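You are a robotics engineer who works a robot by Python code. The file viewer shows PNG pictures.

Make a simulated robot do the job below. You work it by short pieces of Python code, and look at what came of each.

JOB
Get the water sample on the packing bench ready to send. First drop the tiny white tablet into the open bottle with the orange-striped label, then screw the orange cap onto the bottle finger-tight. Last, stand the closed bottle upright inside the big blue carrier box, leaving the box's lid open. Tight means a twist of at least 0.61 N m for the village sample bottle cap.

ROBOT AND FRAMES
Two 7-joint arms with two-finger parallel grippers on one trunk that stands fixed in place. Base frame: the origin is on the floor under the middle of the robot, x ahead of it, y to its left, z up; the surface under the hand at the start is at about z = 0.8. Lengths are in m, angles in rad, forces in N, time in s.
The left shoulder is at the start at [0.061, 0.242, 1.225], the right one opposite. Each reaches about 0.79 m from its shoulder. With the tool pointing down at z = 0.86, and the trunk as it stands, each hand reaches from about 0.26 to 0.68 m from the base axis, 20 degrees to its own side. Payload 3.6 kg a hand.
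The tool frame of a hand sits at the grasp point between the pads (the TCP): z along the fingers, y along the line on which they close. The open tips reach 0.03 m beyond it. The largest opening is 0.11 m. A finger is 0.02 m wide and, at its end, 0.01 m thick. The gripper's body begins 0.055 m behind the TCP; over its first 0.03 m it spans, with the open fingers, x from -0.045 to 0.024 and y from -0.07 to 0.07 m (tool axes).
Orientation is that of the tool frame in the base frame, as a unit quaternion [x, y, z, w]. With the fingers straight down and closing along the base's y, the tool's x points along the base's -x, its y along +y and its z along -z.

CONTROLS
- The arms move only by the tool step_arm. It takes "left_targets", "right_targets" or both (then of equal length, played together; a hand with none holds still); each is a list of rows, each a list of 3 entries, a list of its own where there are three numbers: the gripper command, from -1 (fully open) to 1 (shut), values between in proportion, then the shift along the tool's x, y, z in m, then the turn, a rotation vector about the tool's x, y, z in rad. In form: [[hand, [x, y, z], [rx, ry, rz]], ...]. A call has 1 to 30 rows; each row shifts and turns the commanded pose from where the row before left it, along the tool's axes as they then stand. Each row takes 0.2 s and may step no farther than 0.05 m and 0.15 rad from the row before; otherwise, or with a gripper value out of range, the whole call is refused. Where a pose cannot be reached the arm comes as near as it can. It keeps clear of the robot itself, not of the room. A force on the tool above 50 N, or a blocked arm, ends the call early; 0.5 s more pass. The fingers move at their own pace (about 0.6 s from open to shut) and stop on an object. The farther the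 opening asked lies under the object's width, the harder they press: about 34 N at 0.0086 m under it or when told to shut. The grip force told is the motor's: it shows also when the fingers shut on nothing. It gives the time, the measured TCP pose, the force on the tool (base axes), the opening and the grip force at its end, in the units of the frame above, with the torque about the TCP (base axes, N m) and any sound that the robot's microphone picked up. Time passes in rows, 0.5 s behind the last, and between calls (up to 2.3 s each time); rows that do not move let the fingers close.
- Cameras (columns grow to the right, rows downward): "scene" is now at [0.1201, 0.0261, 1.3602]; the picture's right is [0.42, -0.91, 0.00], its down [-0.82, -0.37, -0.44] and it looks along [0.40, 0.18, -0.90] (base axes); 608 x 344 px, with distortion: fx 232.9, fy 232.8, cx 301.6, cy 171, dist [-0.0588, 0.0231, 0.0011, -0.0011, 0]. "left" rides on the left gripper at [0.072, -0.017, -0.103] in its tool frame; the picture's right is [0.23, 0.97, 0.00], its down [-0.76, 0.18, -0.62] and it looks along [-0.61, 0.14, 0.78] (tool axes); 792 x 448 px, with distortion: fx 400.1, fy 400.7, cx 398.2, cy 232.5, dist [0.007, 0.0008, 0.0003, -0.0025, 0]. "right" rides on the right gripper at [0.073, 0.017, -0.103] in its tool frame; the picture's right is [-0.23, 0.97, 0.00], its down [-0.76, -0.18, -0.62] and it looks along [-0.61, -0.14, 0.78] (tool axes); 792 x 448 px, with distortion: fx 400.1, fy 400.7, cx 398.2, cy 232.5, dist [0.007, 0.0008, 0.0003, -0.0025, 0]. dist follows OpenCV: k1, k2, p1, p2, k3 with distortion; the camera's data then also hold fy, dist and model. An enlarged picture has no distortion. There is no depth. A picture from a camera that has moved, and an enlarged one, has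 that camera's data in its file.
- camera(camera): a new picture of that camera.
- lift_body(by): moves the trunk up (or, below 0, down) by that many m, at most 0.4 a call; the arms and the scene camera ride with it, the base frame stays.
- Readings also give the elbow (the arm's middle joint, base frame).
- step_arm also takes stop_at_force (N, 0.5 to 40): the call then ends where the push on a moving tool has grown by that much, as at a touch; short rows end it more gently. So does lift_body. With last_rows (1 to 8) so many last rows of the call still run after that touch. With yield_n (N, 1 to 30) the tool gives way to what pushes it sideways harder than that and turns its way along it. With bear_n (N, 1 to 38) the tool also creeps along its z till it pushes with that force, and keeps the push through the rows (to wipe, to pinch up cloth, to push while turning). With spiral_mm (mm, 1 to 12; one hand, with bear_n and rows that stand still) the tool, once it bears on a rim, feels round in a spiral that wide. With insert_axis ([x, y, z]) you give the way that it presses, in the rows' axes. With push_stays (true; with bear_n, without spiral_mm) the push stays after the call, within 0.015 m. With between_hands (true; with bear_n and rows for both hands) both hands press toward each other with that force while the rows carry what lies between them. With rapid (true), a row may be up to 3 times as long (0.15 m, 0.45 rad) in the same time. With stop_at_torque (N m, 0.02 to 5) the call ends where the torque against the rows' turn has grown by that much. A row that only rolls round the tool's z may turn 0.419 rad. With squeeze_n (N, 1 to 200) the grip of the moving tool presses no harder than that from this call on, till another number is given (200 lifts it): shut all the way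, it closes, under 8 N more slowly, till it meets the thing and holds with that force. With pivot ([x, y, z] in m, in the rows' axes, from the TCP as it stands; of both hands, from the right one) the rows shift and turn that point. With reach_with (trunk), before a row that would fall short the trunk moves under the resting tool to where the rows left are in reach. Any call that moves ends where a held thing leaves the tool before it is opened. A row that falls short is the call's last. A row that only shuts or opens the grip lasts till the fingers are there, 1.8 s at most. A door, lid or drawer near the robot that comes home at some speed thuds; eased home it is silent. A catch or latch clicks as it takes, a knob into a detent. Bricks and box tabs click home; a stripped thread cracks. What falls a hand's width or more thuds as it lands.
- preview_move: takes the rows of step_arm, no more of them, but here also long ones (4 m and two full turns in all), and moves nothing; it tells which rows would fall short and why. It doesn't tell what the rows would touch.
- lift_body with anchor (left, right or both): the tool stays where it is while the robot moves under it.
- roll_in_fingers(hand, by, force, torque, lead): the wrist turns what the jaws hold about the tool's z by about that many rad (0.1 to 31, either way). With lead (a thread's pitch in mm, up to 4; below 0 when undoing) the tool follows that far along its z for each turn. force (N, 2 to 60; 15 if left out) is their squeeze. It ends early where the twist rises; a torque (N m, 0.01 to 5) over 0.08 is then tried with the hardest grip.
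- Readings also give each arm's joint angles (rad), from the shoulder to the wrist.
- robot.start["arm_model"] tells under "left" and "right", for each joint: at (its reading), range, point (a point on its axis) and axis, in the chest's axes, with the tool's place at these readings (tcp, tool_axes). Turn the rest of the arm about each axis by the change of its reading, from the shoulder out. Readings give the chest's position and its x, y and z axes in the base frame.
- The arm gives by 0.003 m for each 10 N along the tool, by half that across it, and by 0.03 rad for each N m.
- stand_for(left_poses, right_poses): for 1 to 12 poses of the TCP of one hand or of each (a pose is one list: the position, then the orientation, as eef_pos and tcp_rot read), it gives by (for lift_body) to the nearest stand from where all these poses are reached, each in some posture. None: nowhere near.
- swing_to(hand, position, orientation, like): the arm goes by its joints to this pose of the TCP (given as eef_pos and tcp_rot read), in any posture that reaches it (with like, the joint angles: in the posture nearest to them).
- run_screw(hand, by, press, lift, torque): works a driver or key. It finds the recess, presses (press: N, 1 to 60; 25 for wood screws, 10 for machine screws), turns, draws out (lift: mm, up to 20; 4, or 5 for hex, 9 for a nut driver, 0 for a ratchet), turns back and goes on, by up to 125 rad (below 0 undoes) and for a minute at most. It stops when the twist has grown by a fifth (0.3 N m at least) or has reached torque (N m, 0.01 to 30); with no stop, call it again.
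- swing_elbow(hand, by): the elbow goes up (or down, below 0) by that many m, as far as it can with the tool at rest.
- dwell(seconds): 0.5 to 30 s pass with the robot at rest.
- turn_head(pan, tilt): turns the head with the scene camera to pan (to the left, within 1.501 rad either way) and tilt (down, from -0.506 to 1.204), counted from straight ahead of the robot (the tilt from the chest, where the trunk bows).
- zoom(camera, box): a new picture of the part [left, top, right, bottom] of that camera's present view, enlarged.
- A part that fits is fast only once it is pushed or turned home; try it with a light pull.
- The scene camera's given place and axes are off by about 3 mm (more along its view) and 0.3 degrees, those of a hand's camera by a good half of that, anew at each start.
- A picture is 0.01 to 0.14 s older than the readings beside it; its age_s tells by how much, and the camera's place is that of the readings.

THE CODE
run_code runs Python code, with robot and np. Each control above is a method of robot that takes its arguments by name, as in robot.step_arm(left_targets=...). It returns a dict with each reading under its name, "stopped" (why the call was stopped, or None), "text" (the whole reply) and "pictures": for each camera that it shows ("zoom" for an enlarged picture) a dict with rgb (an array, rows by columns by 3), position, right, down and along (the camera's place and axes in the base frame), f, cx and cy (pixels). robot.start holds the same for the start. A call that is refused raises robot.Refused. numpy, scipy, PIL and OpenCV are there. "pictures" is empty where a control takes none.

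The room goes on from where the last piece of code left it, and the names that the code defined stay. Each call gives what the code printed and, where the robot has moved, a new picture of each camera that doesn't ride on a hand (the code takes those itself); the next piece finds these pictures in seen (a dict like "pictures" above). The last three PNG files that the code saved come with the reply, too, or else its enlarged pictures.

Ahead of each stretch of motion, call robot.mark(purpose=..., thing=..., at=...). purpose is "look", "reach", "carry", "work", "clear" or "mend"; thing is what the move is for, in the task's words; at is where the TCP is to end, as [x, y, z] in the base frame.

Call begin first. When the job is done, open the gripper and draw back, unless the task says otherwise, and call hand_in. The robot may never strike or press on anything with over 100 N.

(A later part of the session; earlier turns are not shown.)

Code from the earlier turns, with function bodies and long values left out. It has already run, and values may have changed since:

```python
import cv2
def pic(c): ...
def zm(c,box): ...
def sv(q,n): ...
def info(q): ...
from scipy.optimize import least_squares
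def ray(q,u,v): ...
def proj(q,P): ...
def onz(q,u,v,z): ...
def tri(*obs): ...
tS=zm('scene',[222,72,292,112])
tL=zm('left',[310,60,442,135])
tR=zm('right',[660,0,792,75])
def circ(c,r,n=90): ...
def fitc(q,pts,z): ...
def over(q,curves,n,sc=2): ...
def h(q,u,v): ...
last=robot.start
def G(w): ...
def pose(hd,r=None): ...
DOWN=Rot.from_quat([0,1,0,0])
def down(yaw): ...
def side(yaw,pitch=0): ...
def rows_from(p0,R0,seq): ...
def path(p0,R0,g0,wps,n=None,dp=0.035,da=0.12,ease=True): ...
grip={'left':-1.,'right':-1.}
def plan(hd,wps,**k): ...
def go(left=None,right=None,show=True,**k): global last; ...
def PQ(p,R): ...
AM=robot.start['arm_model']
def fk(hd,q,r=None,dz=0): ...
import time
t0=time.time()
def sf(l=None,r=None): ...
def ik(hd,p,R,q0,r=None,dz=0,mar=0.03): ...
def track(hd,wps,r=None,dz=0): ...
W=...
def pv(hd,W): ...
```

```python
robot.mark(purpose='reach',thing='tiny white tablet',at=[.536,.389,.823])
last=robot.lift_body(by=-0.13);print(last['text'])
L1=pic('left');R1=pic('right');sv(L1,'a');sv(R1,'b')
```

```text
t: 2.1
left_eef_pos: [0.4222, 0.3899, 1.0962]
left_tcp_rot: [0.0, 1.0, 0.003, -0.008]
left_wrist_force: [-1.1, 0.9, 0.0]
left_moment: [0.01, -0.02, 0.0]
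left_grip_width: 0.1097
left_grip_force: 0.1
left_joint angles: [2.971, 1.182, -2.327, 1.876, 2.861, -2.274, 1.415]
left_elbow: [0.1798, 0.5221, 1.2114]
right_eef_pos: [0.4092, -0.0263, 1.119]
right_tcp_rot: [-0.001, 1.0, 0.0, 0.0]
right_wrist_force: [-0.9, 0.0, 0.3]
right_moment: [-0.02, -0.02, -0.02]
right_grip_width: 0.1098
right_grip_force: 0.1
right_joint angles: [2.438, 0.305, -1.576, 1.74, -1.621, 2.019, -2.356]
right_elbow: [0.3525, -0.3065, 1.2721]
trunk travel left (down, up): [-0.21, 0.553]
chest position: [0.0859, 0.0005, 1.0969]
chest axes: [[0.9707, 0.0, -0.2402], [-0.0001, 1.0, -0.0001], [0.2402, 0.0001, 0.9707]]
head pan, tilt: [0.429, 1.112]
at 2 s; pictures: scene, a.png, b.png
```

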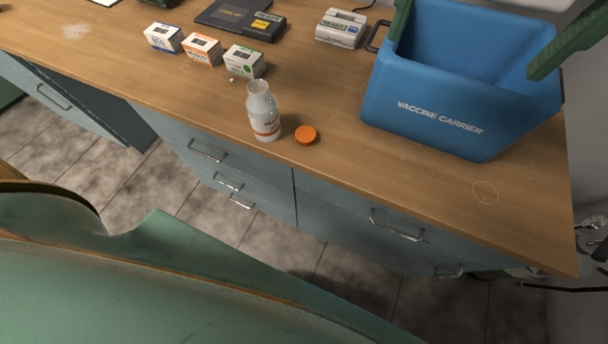

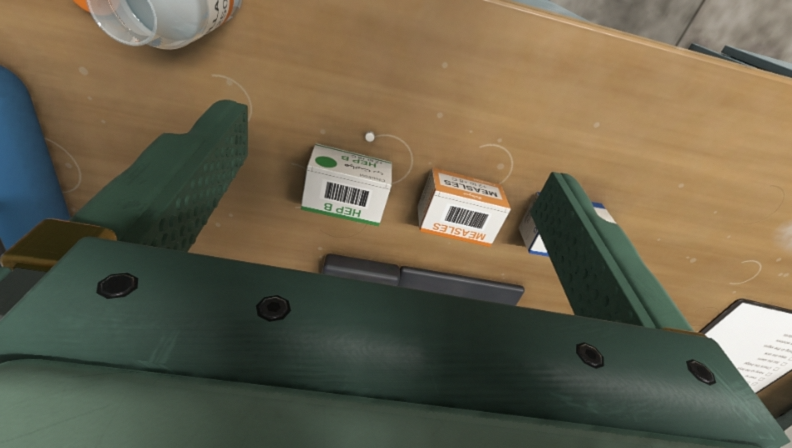

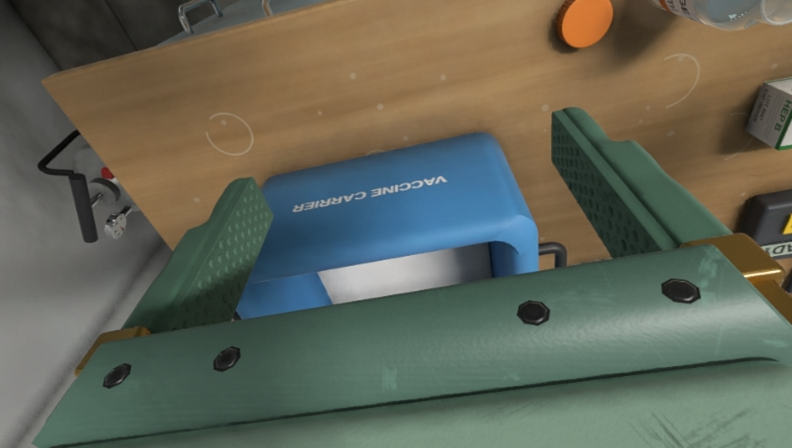

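```python
tL1=zm('left',[304,100,436,175]);bL1=zm('left',[70,0,250,102]);cR1=zm('right',[520,0,652,75]);bS1=zm('scene',[215,72,345,146])
print(onz(L1,370,137,.795))
rows=plan('left',[([.522,.389,.93],DOWN,G(.04)),([.533,.389,.862],DOWN,G(.03))])
pr=robot.preview_move(left_targets=rows)['text'];print(len(rows),pr)
if 'every' in pr:
    go(left=rows)
    L2=pic('left');sv(L2,'a')
    c=proj(L2,[.536,.389,.81])[0];tL2=zm('left',[int(c[0]-100),int(c[1]-60),int(c[0]+100),int(c[1]+60)]);over(tL2,[],'b')
```

```text
[0.5361 0.3886 0.795 ]
10 every row is in reach
t: 5.2
left_eef_pos: [0.5344, 0.3893, 0.8594]
left_tcp_rot: [-0.001, 1.0, -0.002, -0.001]
left_wrist_force: [-0.1, 0.7, 0.6]
left_moment: [0.02, -0.01, 0.03]
left_grip_width: 0.0291
left_grip_force: 0.0
left_joint angles: [2.026, 1.075, -2.004, 1.63, 2.129, -1.576, 0.99]
left_elbow: [0.2757, 0.5033, 1.117]
right_eef_pos: [0.4104, -0.0256, 1.1179]
right_tcp_rot: [-0.001, 1.0, 0.0, -0.002]
right_wrist_force: [0.7, 0.3, -1.0]
right_moment: [0.04, 0.03, 0.0]
right_grip_width: 0.1098
right_grip_force: 0.1
right_joint angles: [2.431, 0.307, -1.578, 1.745, -1.623, 2.012, -2.353]
right_elbow: [0.3519, -0.3084, 1.2681]
left joints allow a turn about the tool's z of: [4.014, -2.094]
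trunk travel left (down, up): [-0.21, 0.553]
chest position: [0.0857, 0.0004, 1.0991]
chest axes: [[0.971, 0.0, -0.2389], [0.0, 1.0, -0.0002], [0.2389, 0.0001, 0.971]]
head pan, tilt: [0.429, 1.112]
at 5 s; pictures: scene, a.png, b.png
```

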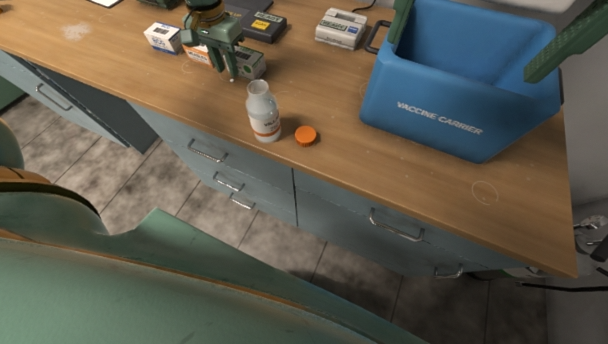

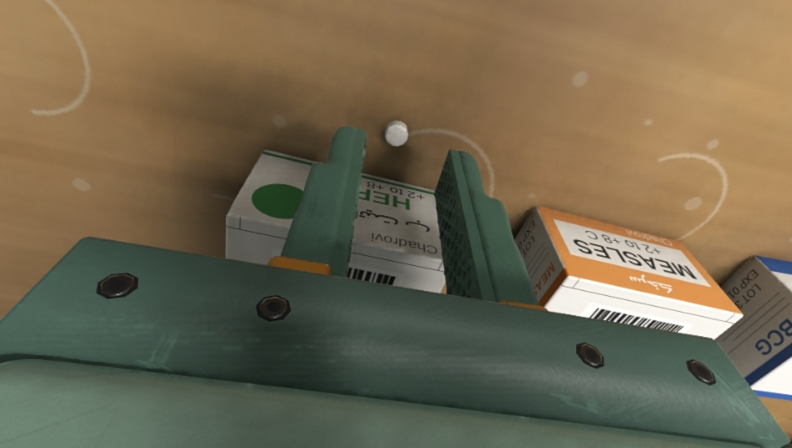

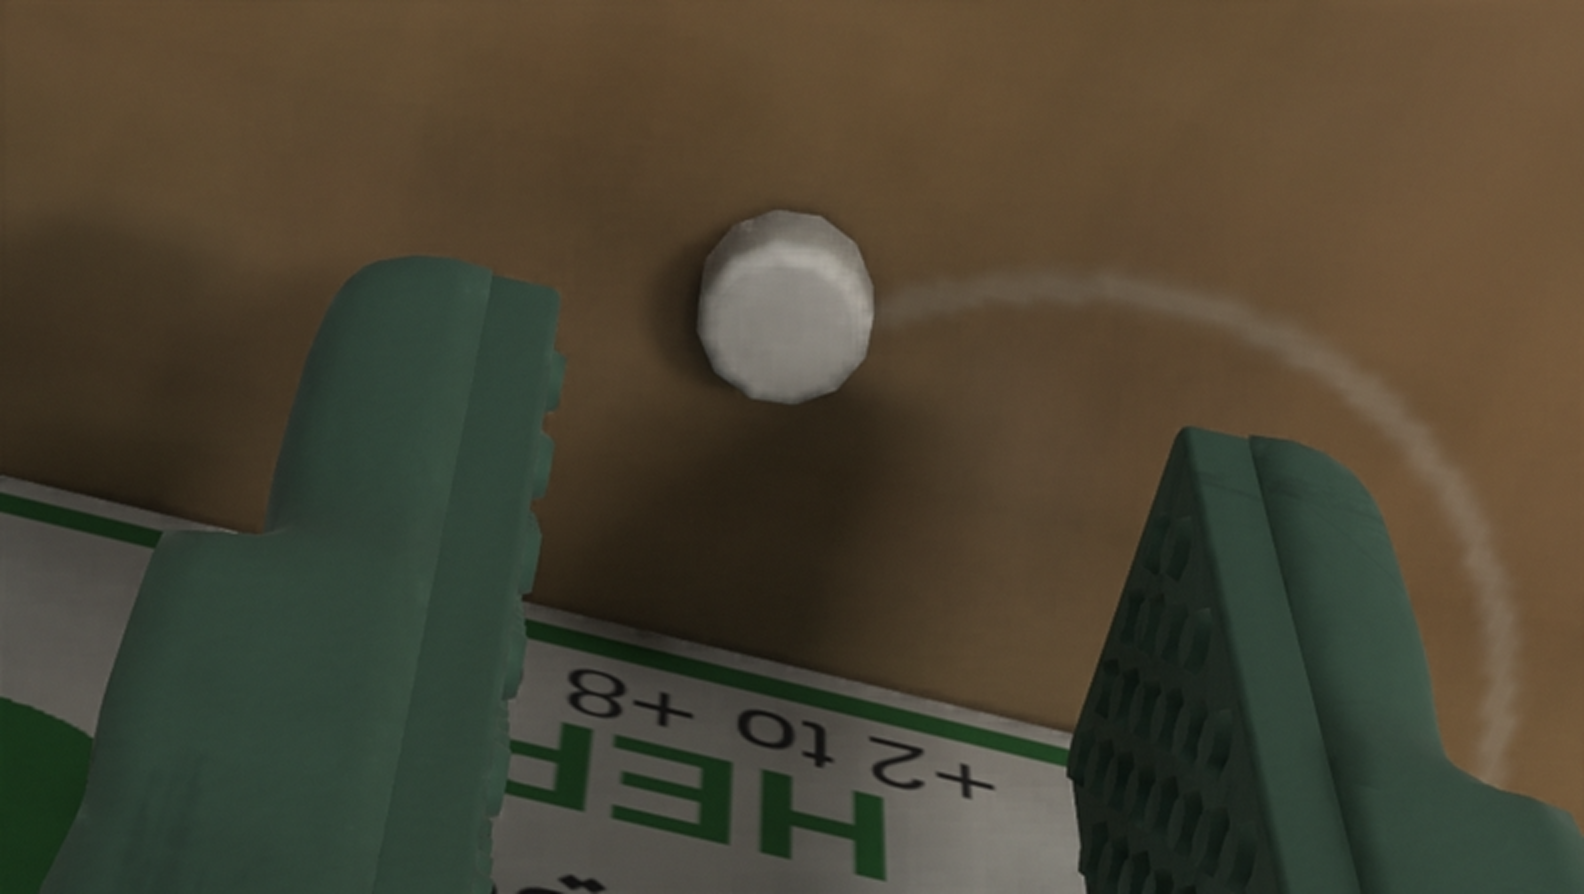

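```python
p,R=pose('left')
for z in(.791,.794,.797): print('tab',onz(*h(tL2,786,307),z))
tips=[onz(*h(tL2,u,v),p[2]-.03) for u,v in[(558,290),(1183,428),(1068,775)]]
print([R.inv().apply(t-p) for t in tips])
print(tri(h(tL2,786,307),(tL,394.5,195.5),(L1,370,137)))
print(tri(h(tL2,786,307),(tS,275,258),(tR,512.5,119)))
print('corner',tri((L2,263.5,151),(tL,138,233)),'measles',tri((L2,533,207),(tL,693,358)),'spot',tri((L2,580.5,78.5),(tL,725,92)))
print('diam',np.linalg.norm(onz(*h(tL2,698,315),.795)-onz(*h(tL2,874,315),.795)))
s=zm('scene',[185,40,285,97]);over(s,[np.array([p+R.apply([a,b,.03]) for a in(-.01,.01) for b in(-.0146,.0146)])],'a')
over(bS1,[],'b');over(bL1,[],'c')
```

```text
tab [0.5362 0.3883 0.791 ]
tab [0.5348 0.388  0.794 ]
tab [0.5335 0.3877 0.797 ]
[array([ 0.0136, -0.0152,  0.0301]), array([0.0136, 0.0157, 0.03  ]), array([-0.0071,  0.0159,  0.0299])]
(array([0.5346, 0.3884, 0.796 ]), [0.0008, 0.0005, 0.001])
(array([0.5366, 0.3884, 0.7933]), [0.0014, 0.0018, 0.003])
corner (array([0.5522, 0.3334, 0.8046]), [0.0008, 0.0008]) measles (array([0.5573, 0.4653, 0.7937]), [0.0007, 0.0007]) spot (array([0.494 , 0.4549, 0.7972]), [0.0006, 0.0006])
diam 0.010541738849772634
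at 5 s; pictures: a.png, b.png, c.png
```

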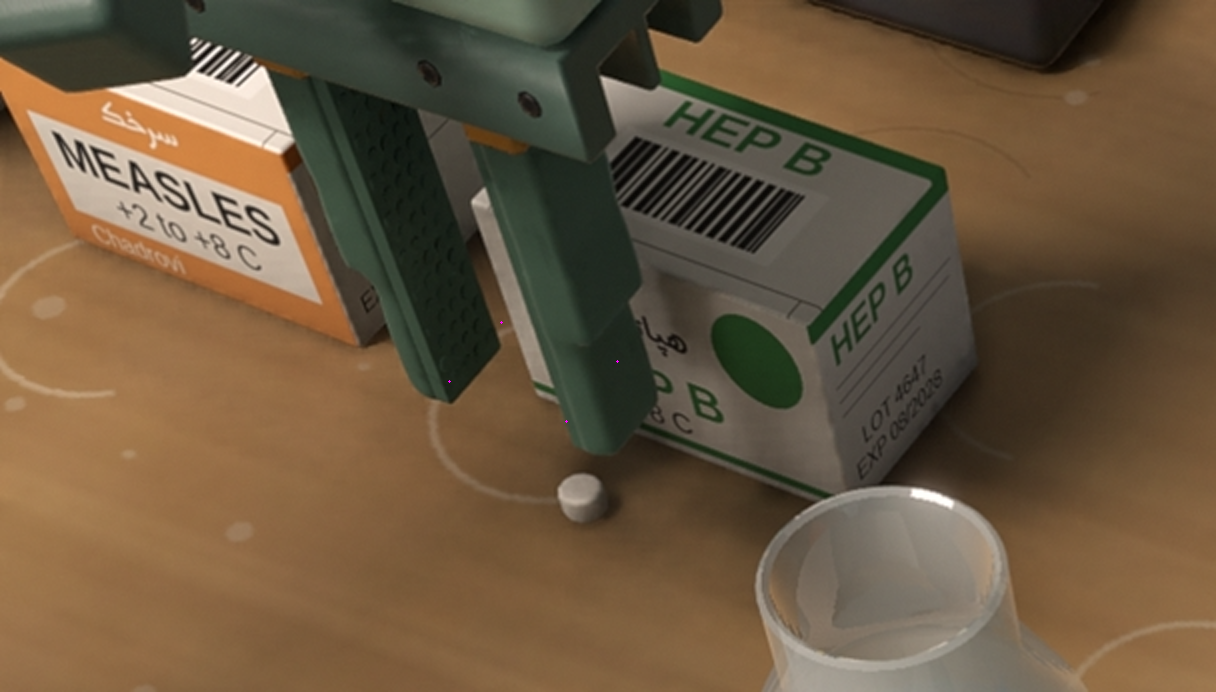

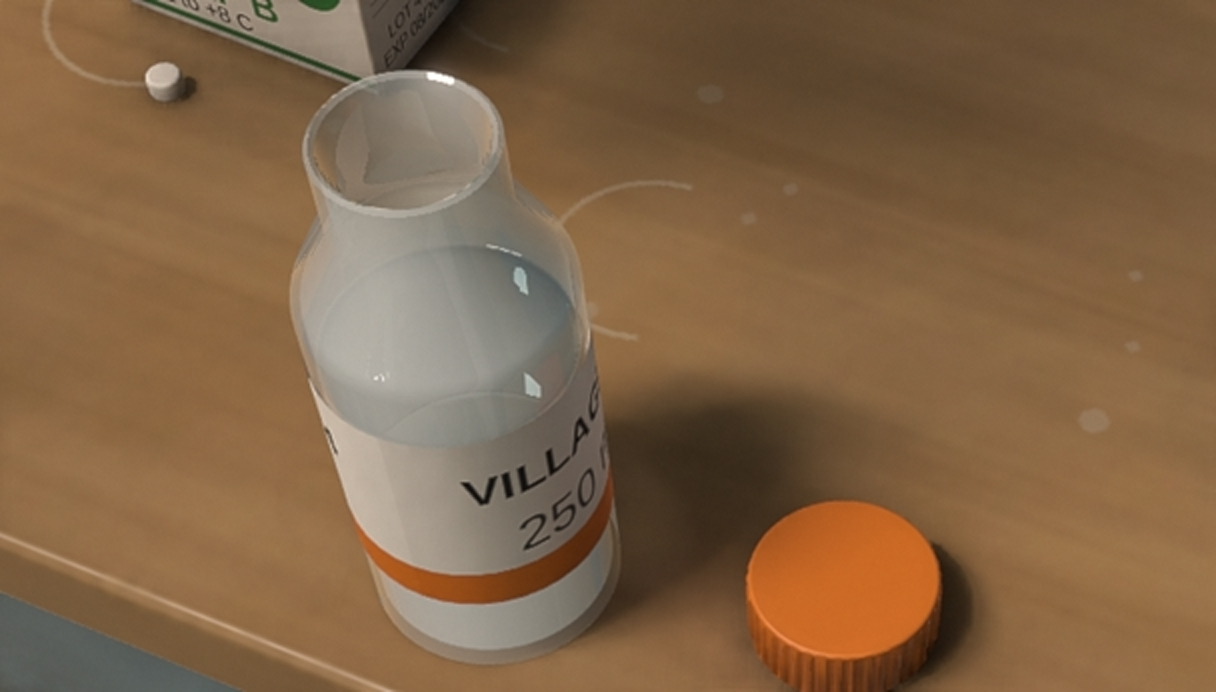

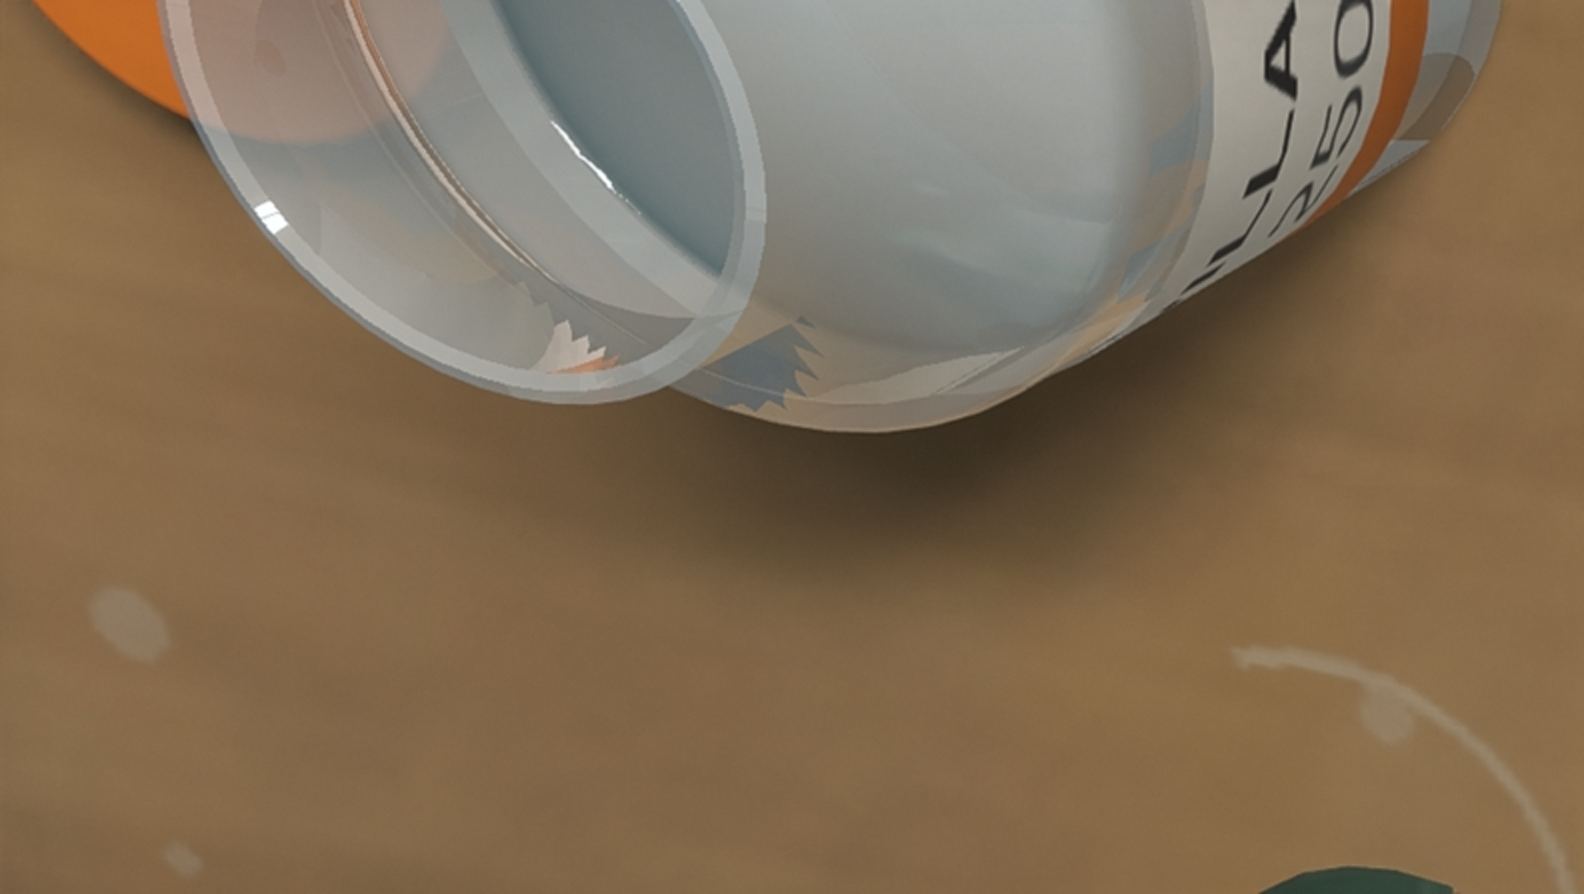

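```python
p,R=pose('left');g=G(.026)
T=np.array([.5375,.3878,.833])
seq=path(p,R,grip['left'],[(T,DOWN,g)],n=6,ease=False)+[(T-[0,0,.0015*i],DOWN,g) for i in range(1,12)]
rows=rows_from(p,R,seq)+[[g,[0,0,-.001],[0,0,0]]]
go(left=rows,stop_at_force=2.5,last_rows=1)
tL3=zm('left',[300,100,500,220]);over(tL3,[],'b')
s=zm('scene',[185,40,285,97]);over(s,[],'a')
```

```text
t: 8.4
left_eef_pos: [0.5361, 0.3874, 0.83]
left_tcp_rot: [-0.001, 1.0, -0.002, -0.001]
left_wrist_force: [-0.2, -0.5, 0.1]
left_moment: [-0.02, 0.01, -0.02]
left_grip_width: 0.0262
left_grip_force: 0.0
left_joint angles: [1.977, 1.047, -2.035, 1.599, 2.08, -1.482, 0.949]
left_elbow: [0.2834, 0.4994, 1.1088]
right_eef_pos: [0.4104, -0.0256, 1.1179]
right_tcp_rot: [-0.001, 1.0, 0.0, -0.002]
right_wrist_force: [0.5, 0.4, 0.1]
right_moment: [0.02, 0.02, -0.01]
right_grip_width: 0.1098
right_grip_force: 0.0
right_joint angles: [2.431, 0.307, -1.578, 1.745, -1.623, 2.012, -2.353]
right_elbow: [0.3519, -0.3084, 1.2681]
left joints allow a turn about the tool's z of: [4.014, -2.094]
a touch in row 11; it went on from row 18
trunk travel left (down, up): [-0.211, 0.552]
chest position: [0.0857, 0.0004, 1.0989]
chest axes: [[0.971, 0.0, -0.2391], [0.0, 1.0, -0.0002], [0.2391, 0.0002, 0.971]]
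head pan, tilt: [0.429, 1.112]
at 8 s; pictures: scene, b.png, a.png
```

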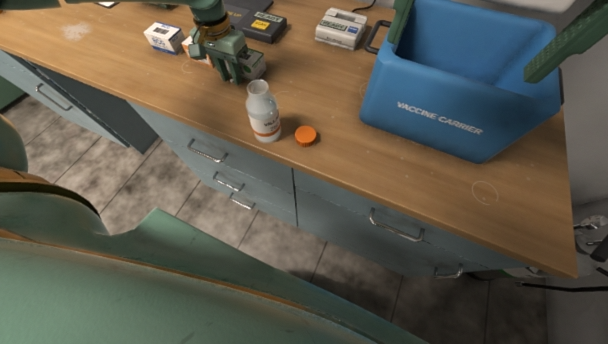

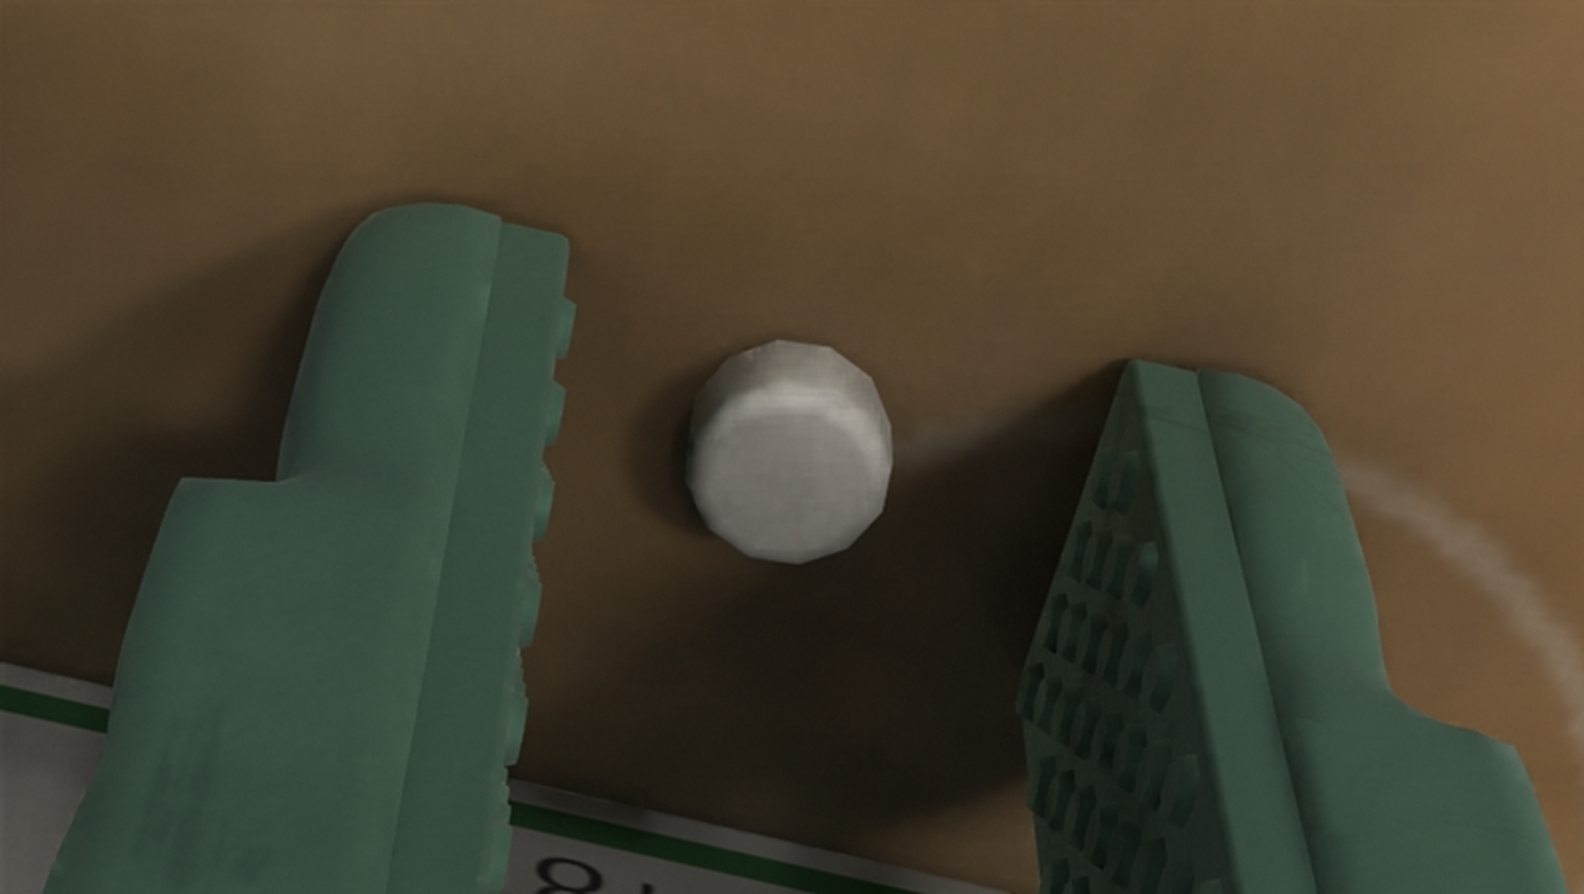

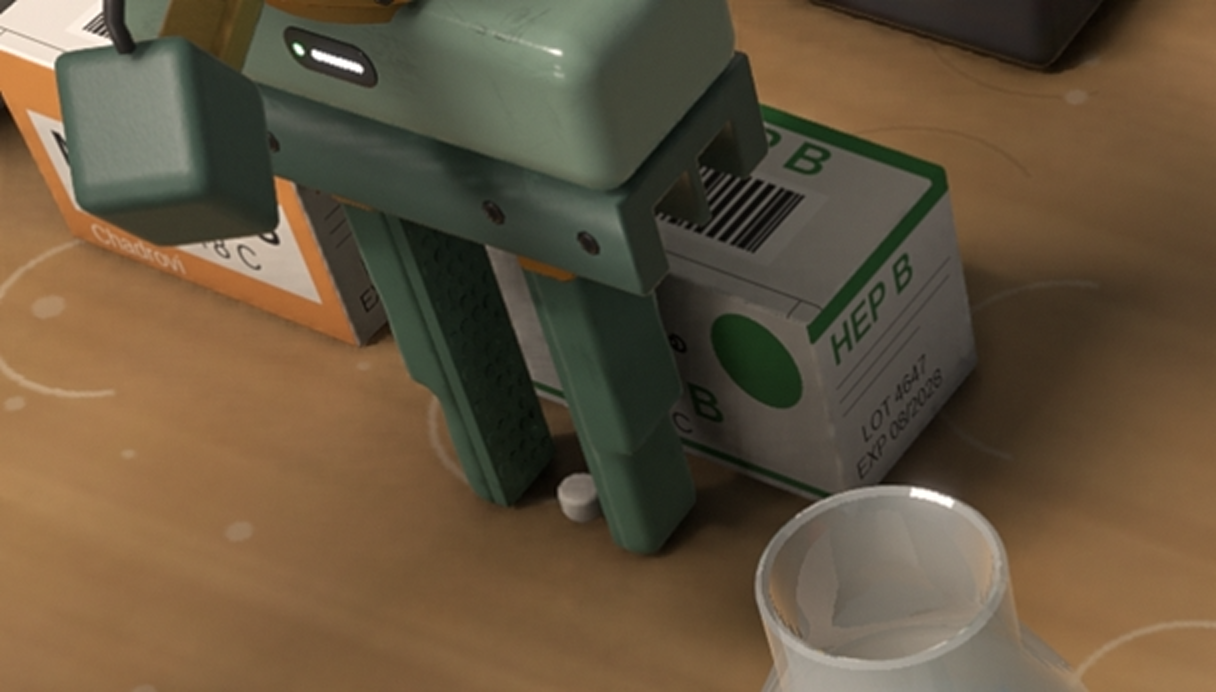

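```python
Z=[0,0,0]
go(left=[[1,Z,Z]],squeeze_n=7)
q=zm('left',[300,100,500,220]);over(q,[],'a',1)
rimL=[h(0,u,v)[1:] for u,v in[(170,0),(200,115),(255,210),(340,305),(450,372),(570,401),(668,385),(740,315),(766,210),(750,100),(708,0)]]
rimS=[h(0,u,v)[1:] for u,v in[(304,155),(318,112),(355,81),(410,69),(460,79),(495,108),(504,140),(488,180),(445,209),(390,218),(340,205),(312,180)]]
for z in(.92,.925,.93,.935): print(z,fitc(bL1,rimL,z),fitc(bS1,rimS,z))
print(fitc(bS1,[h(0,u,v)[1:] for u,v in[(380,600),(410,640),(450,658),(490,662),(540,653),(590,620),(617,580),(621,550)]],.795))
```

```text
t: 11.0
left_eef_pos: [0.5355, 0.3866, 0.8307]
left_tcp_rot: [-0.001, 1.0, -0.003, -0.003]
left_wrist_force: [-0.6, 0.9, 0.3]
left_mean force: [-0.01, -0.05, -0.2]
left_moment: [0.0, 0.02, 0.01]
left_grip_width: 0.0088
left_grip_force: 17.4
left_joint angles: [1.979, 1.047, -2.033, 1.599, 2.087, -1.489, 0.951]
left_elbow: [0.2834, 0.4994, 1.1088]
right_eef_pos: [0.4104, -0.0256, 1.1179]
right_tcp_rot: [-0.001, 1.0, 0.0, -0.002]
right_wrist_force: [0.5, 0.5, -0.9]
right_mean force: [0.06, -0.04, 0.01]
right_moment: [0.01, 0.0, 0.0]
right_grip_width: 0.1098
right_grip_force: 0.0
right_joint angles: [2.431, 0.307, -1.578, 1.745, -1.623, 2.012, -2.353]
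right_elbow: [0.3519, -0.3084, 1.2681]
left joints allow a turn about the tool's z of: [4.014, -2.094]
trunk travel left (down, up): [-0.211, 0.552]
chest position: [0.0857, 0.0004, 1.0989]
chest axes: [[0.971, 0.0, -0.2391], [0.0, 1.0, -0.0002], [0.2391, 0.0002, 0.971]]
head pan, tilt: [0.429, 1.112]
0.92 (array([0.4322, 0.2208, 0.0197]), np.float64(0.00036102661336326683)) (array([0.4372, 0.2318, 0.0198]), np.float64(0.0002942848212895942))
0.925 (array([0.4307, 0.2235, 0.0193]), np.float64(0.00035462088995184826)) (array([0.4329, 0.2284, 0.0195]), np.float64(0.00028947624581203424))
0.93 (array([0.4293, 0.2262, 0.019 ]), np.float64(0.0003482151666215072)) (array([0.4287, 0.2251, 0.0191]), np.float64(0.0002846676703515197))
0.935 (array([0.4278, 0.2289, 0.0186]), np.float64(0.0003418094432717095)) (array([0.4245, 0.2217, 0.0188]), np.float64(0.0002798590948645159))
(array([0.4302, 0.2262, 0.0307]), np.float64(0.00038419764716984134))
at 11 s; pictures: scene, a.png
```

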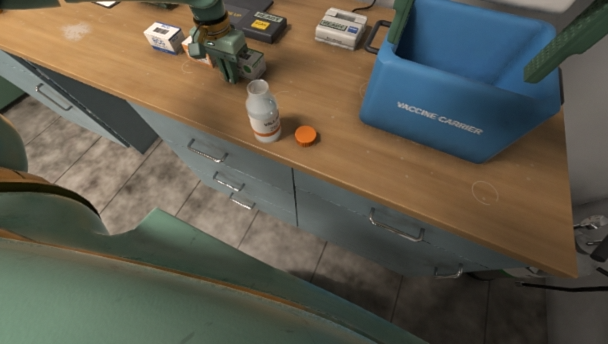

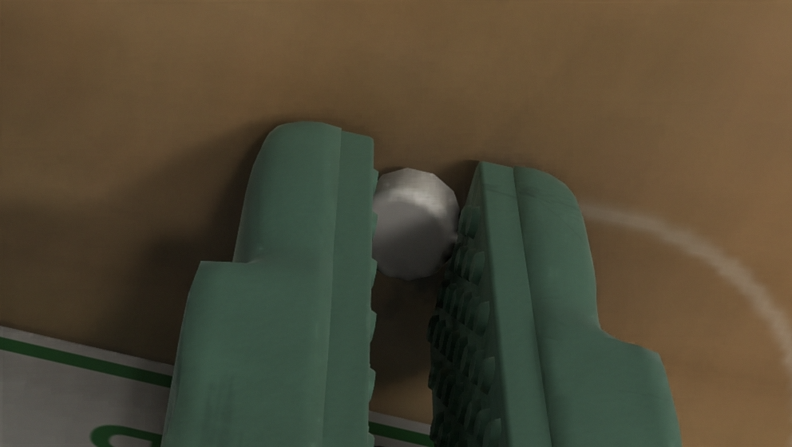

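```python
robot.mark(purpose='carry',thing='tiny white tablet',at=[.431,.226,.966])
rows=plan('left',[([.533,.385,.885],DOWN,1),([.485,.315,.985],DOWN,1),([.432,.226,.985],DOWN,1)],dp=.028)
pr=robot.preview_move(left_targets=rows)['text'];print(len(rows),pr)
if 'every' in pr:
    go(left=rows)
    L4=pic('left');sv(L4,'a');tL4=zm('left',[280,70,520,206]);over(tL4,[],'b');s4=zm('scene',[195,45,325,119]);over(s4,[],'c')
```

```text
13 every row is in reach
t: 13.0
left_eef_pos: [0.4829, 0.3116, 0.9861]
left_tcp_rot: [-0.001, 1.0, 0.004, 0.0]
left_wrist_force: [-0.2, -0.4, 0.5]
left_moment: [0.01, -0.01, 0.01]
left_grip_width: 0.0
left_grip_force: 0.1
left_joint angles: [2.405, 1.047, -2.039, 1.929, 2.438, -1.854, 1.396]
left_elbow: [0.2588, 0.4989, 1.1819]
right_eef_pos: [0.4103, -0.0256, 1.118]
right_tcp_rot: [-0.001, 1.0, 0.0, -0.002]
right_wrist_force: [0.3, 0.3, 0.5]
right_moment: [-0.02, -0.04, 0.0]
right_grip_width: 0.1098
right_grip_force: 0.1
right_joint angles: [2.435, 0.307, -1.576, 1.744, -1.623, 2.016, -2.354]
right_elbow: [0.3531, -0.3064, 1.2701]
left joints allow a turn about the tool's z of: [5.061, -1.745]
trunk travel left (down, up): [-0.21, 0.553]
chest position: [0.0864, 0.0007, 1.0969]
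chest axes: [[0.9707, 0.0, -0.2405], [0.0, 1.0, -0.0001], [0.2405, 0.0001, 0.9707]]
head pan, tilt: [0.429, 1.112]
heard: thud
stopped in row 9 (left hand): the held thing left the tool; the commanded pose is now the measured one
at 13 s; pictures: scene, a.png, b.png, c.png
```

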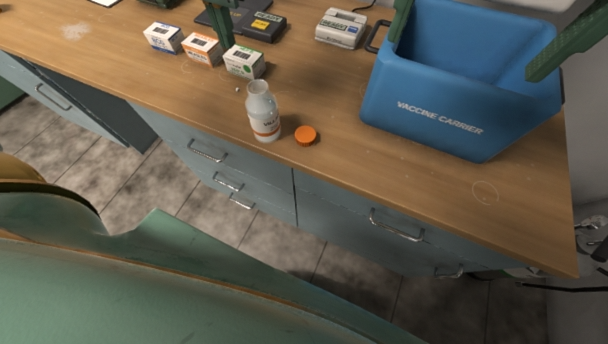

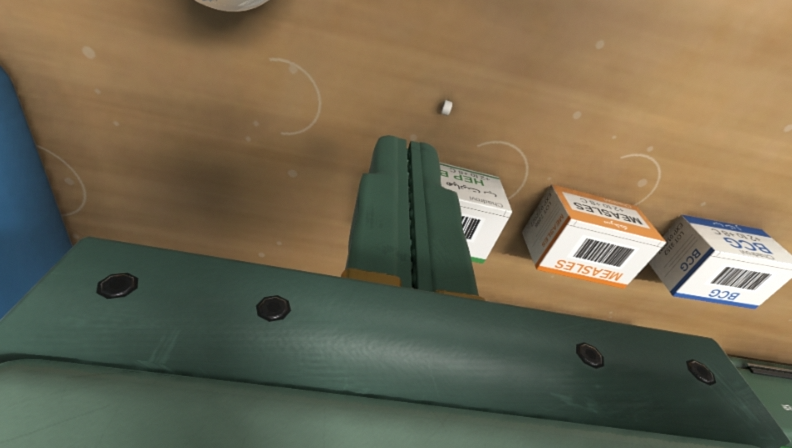

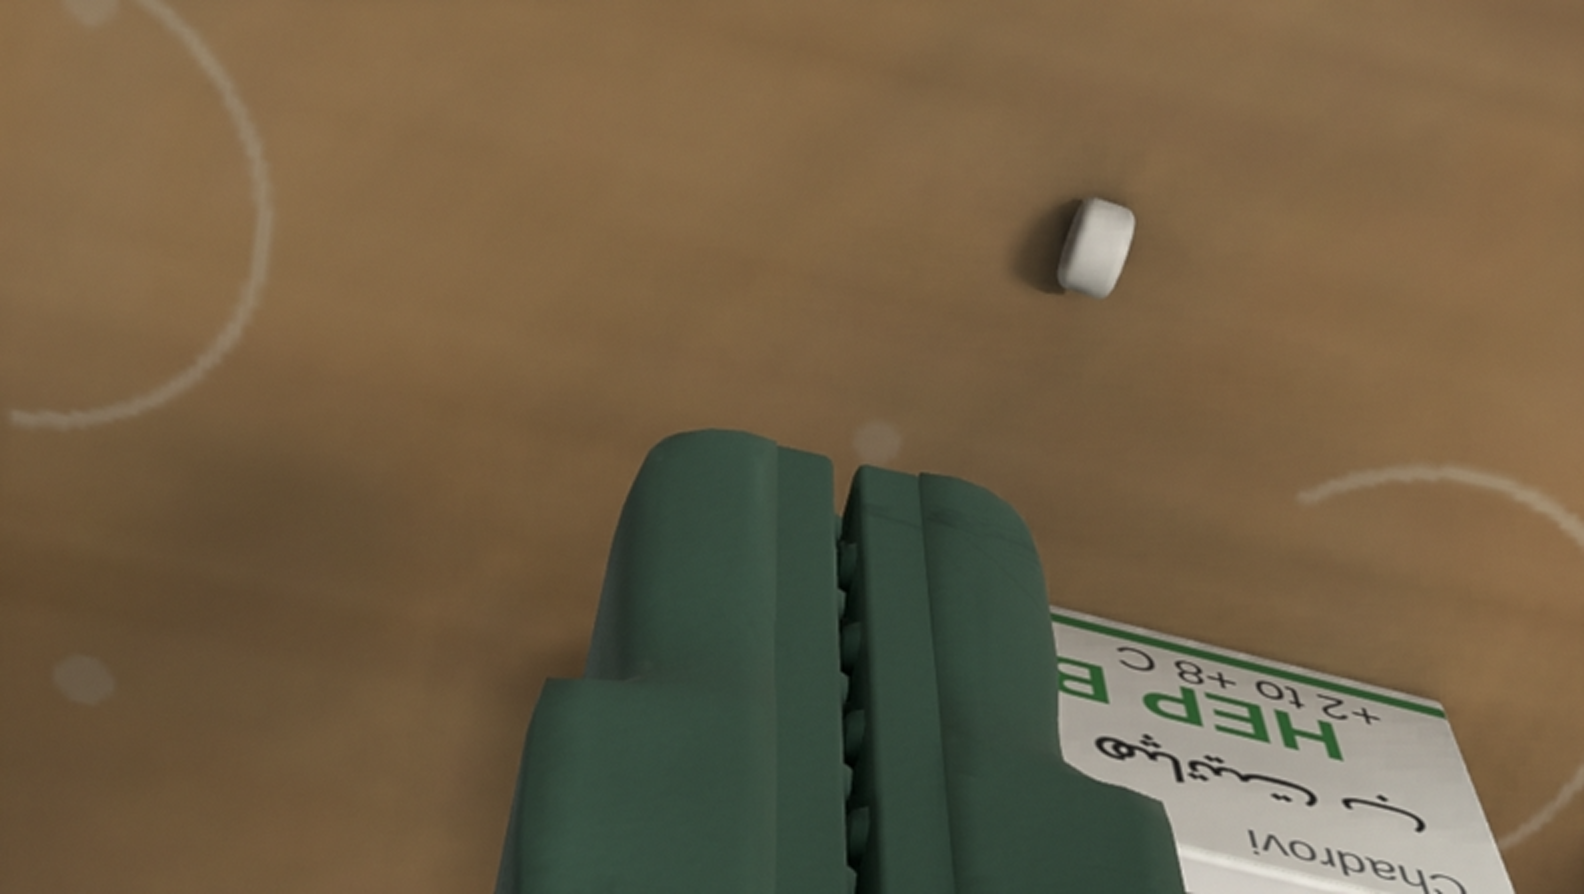

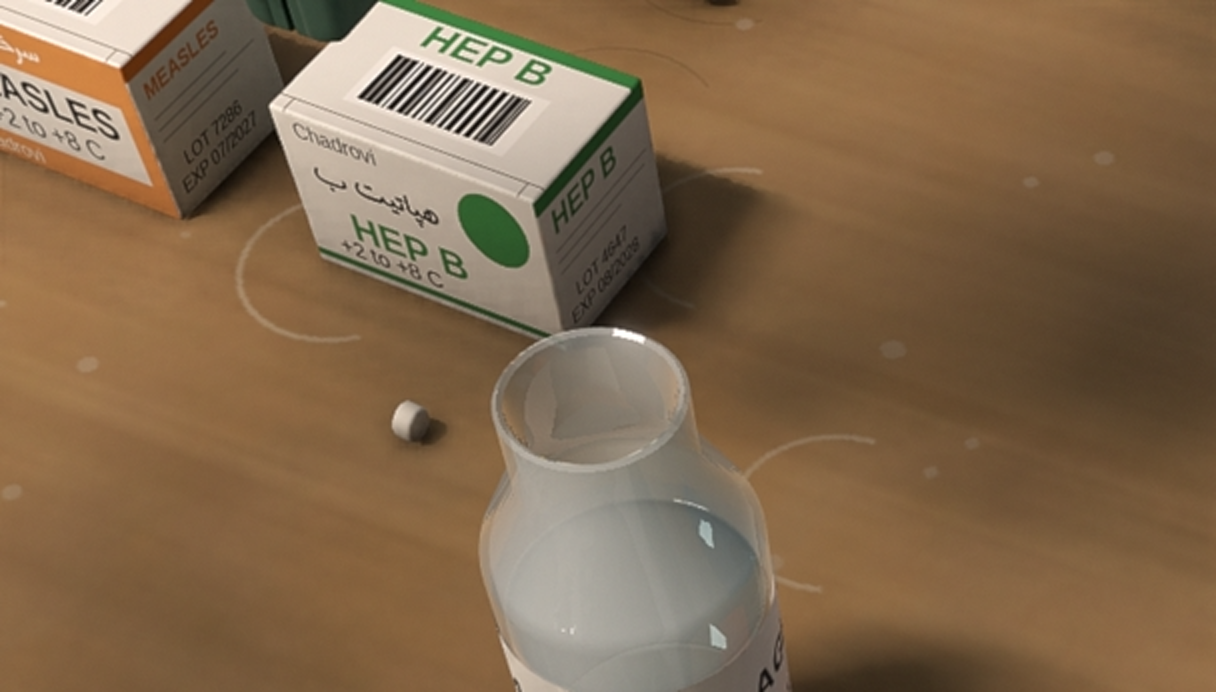

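```python
print(tri(h(tL4,1096,247),h(s4,410,422)))
for z in(.799,.801,.803): print(onz(*h(tL4,1096,247),z))
a,b,c,d=[onz(*h(tL4,u,v),.801) for u,v in[(1091,196),(1135,210),(1108,298),(1063,288)]]
print(a,b,c,d,np.linalg.norm(a-b),np.linalg.norm(c-d),np.arctan2(*(b-a)[1::-1]),np.arctan2(*(c-d)[1::-1]),np.arctan2(*(d-a)[1::-1]),np.arctan2(*(c-b)[1::-1]))
print('spot',tri(h(tL4,877,442),(L2,279.5,121)),tri((L4,600,44.5),(L2,580.5,78.5)))
print('corner',tri(h(tL4,1439,701),(tL,497,327)))
q=zm('left',[380,70,512,145]);over(q,[],'a');print(proj(q,onz(*h(tL4,1096,247),.801))*2)
q2=zm('scene',[215,77,259,102]);over(q2,[],'b')
```

```text
(array([0.5119, 0.3568, 0.7963]), [0.0009, 0.0009])
[0.5102 0.3567 0.799 ]
[0.5095 0.3563 0.801 ]
[0.5088 0.3559 0.803 ]
[0.5041 0.354  0.801 ] [0.5045 0.3592 0.801 ] [0.5149 0.3594 0.801 ] [0.5149 0.3541 0.801 ] 0.005250582795759645 0.005321298429520381 1.4942515251356068 1.5759128008510854 0.007450297187223555 0.016049603116777847
spot (array([0.5377, 0.3383, 0.8012]), [0.0, 0.0]) (array([0.3769, 0.1644, 1.357 ]), [0.0092, 0.0092])
corner (array([0.5589, 0.4184, 0.7956]), [0.0002, 0.0002])
[[795.8049 447.953 ]]
at 13 s; pictures: a.png, b.png
```

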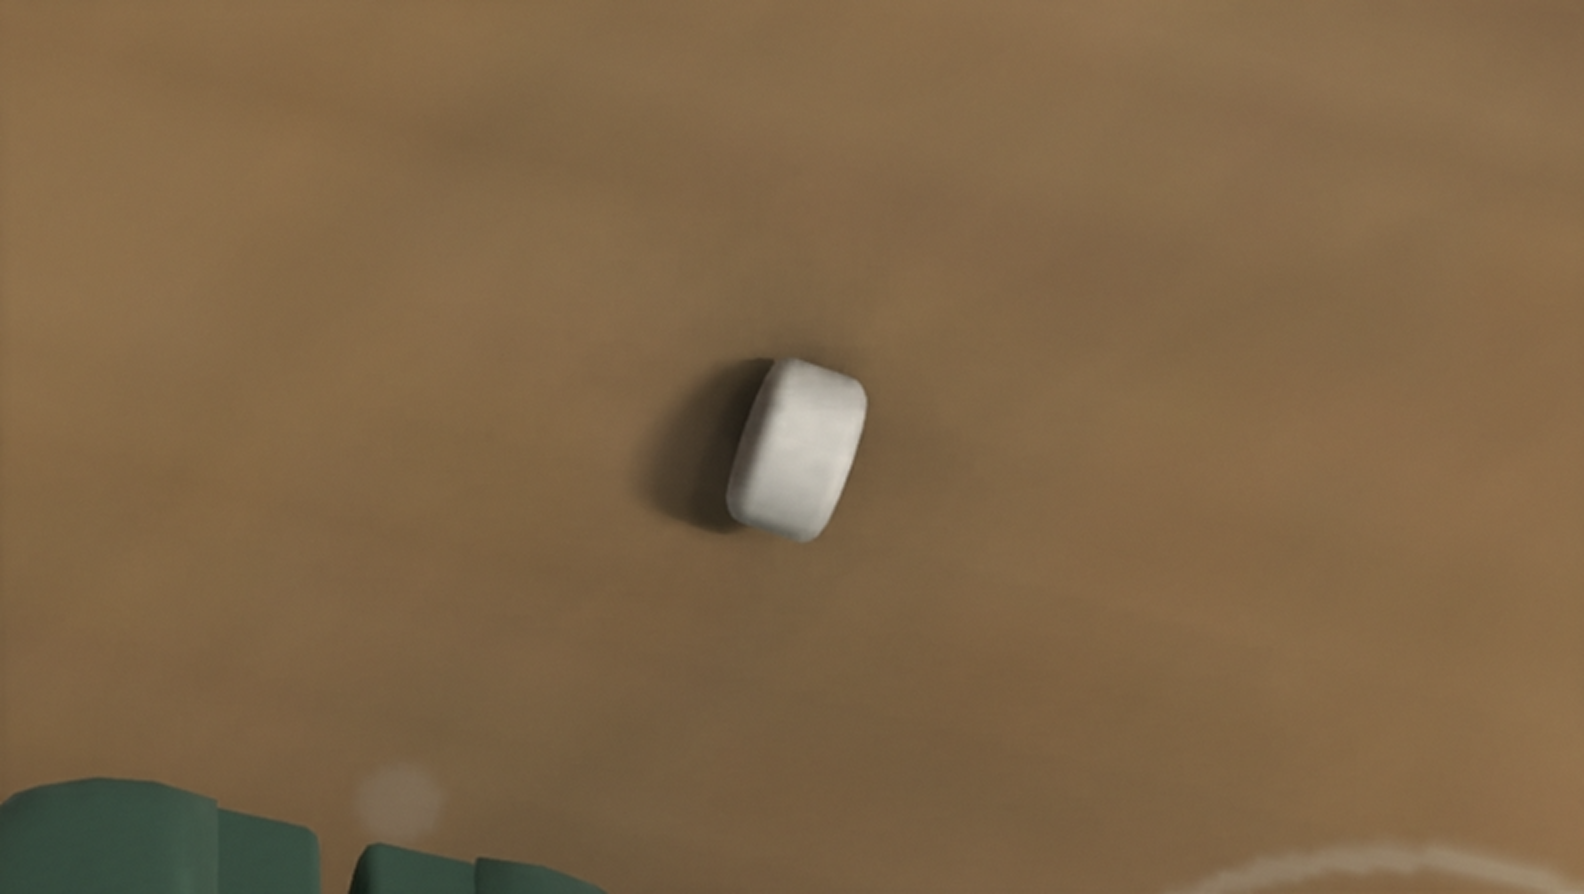

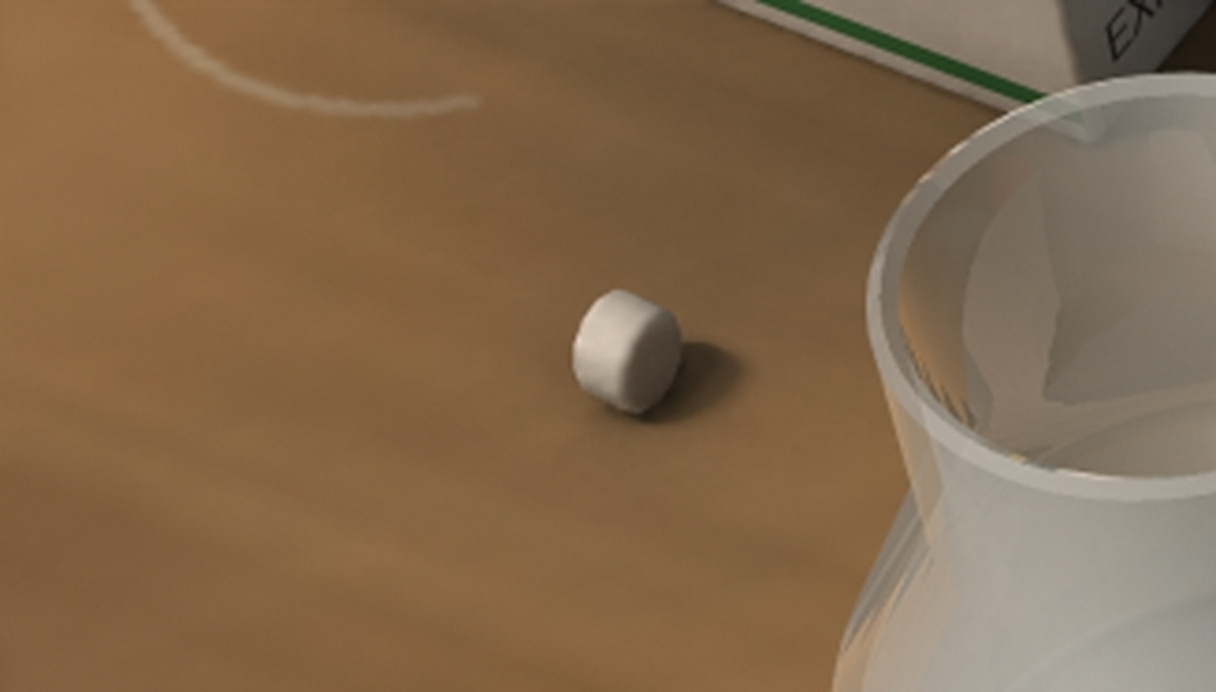

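```python
robot.mark(purpose='mend',thing='tiny white tablet',at=[.512,.356,.829])
g=G(.024)
rows=plan('left',[([.507,.351,.90],down(-.04),g),([.512,.356,.848],down(-.05),g)],dp=.03)
go(left=rows)
q=zm('left',[300,100,500,220]);over(q,[],'a')
def white(q):
    im=q['rgb'].astype(int);m=((im.max(2)-im.min(2))<0.2*im.max(2))&(im.min(2)>85)
    n,lab,st,ce=cv2.connectedComponentsWithStats(m.astype(np.uint8));return [(ce[i],st[i]) for i in range(1,n) if st[i][4]>500]
for c,s in white(q): print(c,s,onz(q,*c,.801))
```

```text
t: 15.1
left_eef_pos: [0.5113, 0.355, 0.8494]
left_tcp_rot: [0.023, 1.0, -0.003, 0.001]
left_wrist_force: [0.2, 0.2, -1.0]
left_moment: [0.02, -0.01, 0.02]
left_grip_width: 0.0241
left_grip_force: 0.1
left_joint angles: [2.023, 1.086, -2.016, 1.777, 2.07, -1.538, 1.066]
left_elbow: [0.2734, 0.5046, 1.1134]
right_eef_pos: [0.4103, -0.0256, 1.118]
right_tcp_rot: [-0.001, 1.0, 0.0, -0.001]
right_wrist_force: [0.5, -0.1, 0.1]
right_moment: [-0.01, 0.02, -0.01]
right_grip_width: 0.1098
right_grip_force: 0.0
right_joint angles: [2.435, 0.307, -1.576, 1.744, -1.623, 2.016, -2.354]
right_elbow: [0.3531, -0.3064, 1.2701]
left joints allow a turn about the tool's z of: [4.189, -2.094]
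trunk travel left (down, up): [-0.21, 0.553]
chest position: [0.0864, 0.0008, 1.0969]
chest axes: [[0.9707, 0.0, -0.2405], [0.0, 1.0, -0.0001], [0.2405, 0.0001, 0.9707]]
head pan, tilt: [0.429, 1.112]
[381.978  170.9566] [ 349  123   69   98 4866] [0.5112 0.3547 0.801 ]
at 15 s; pictures: scene, a.png
```

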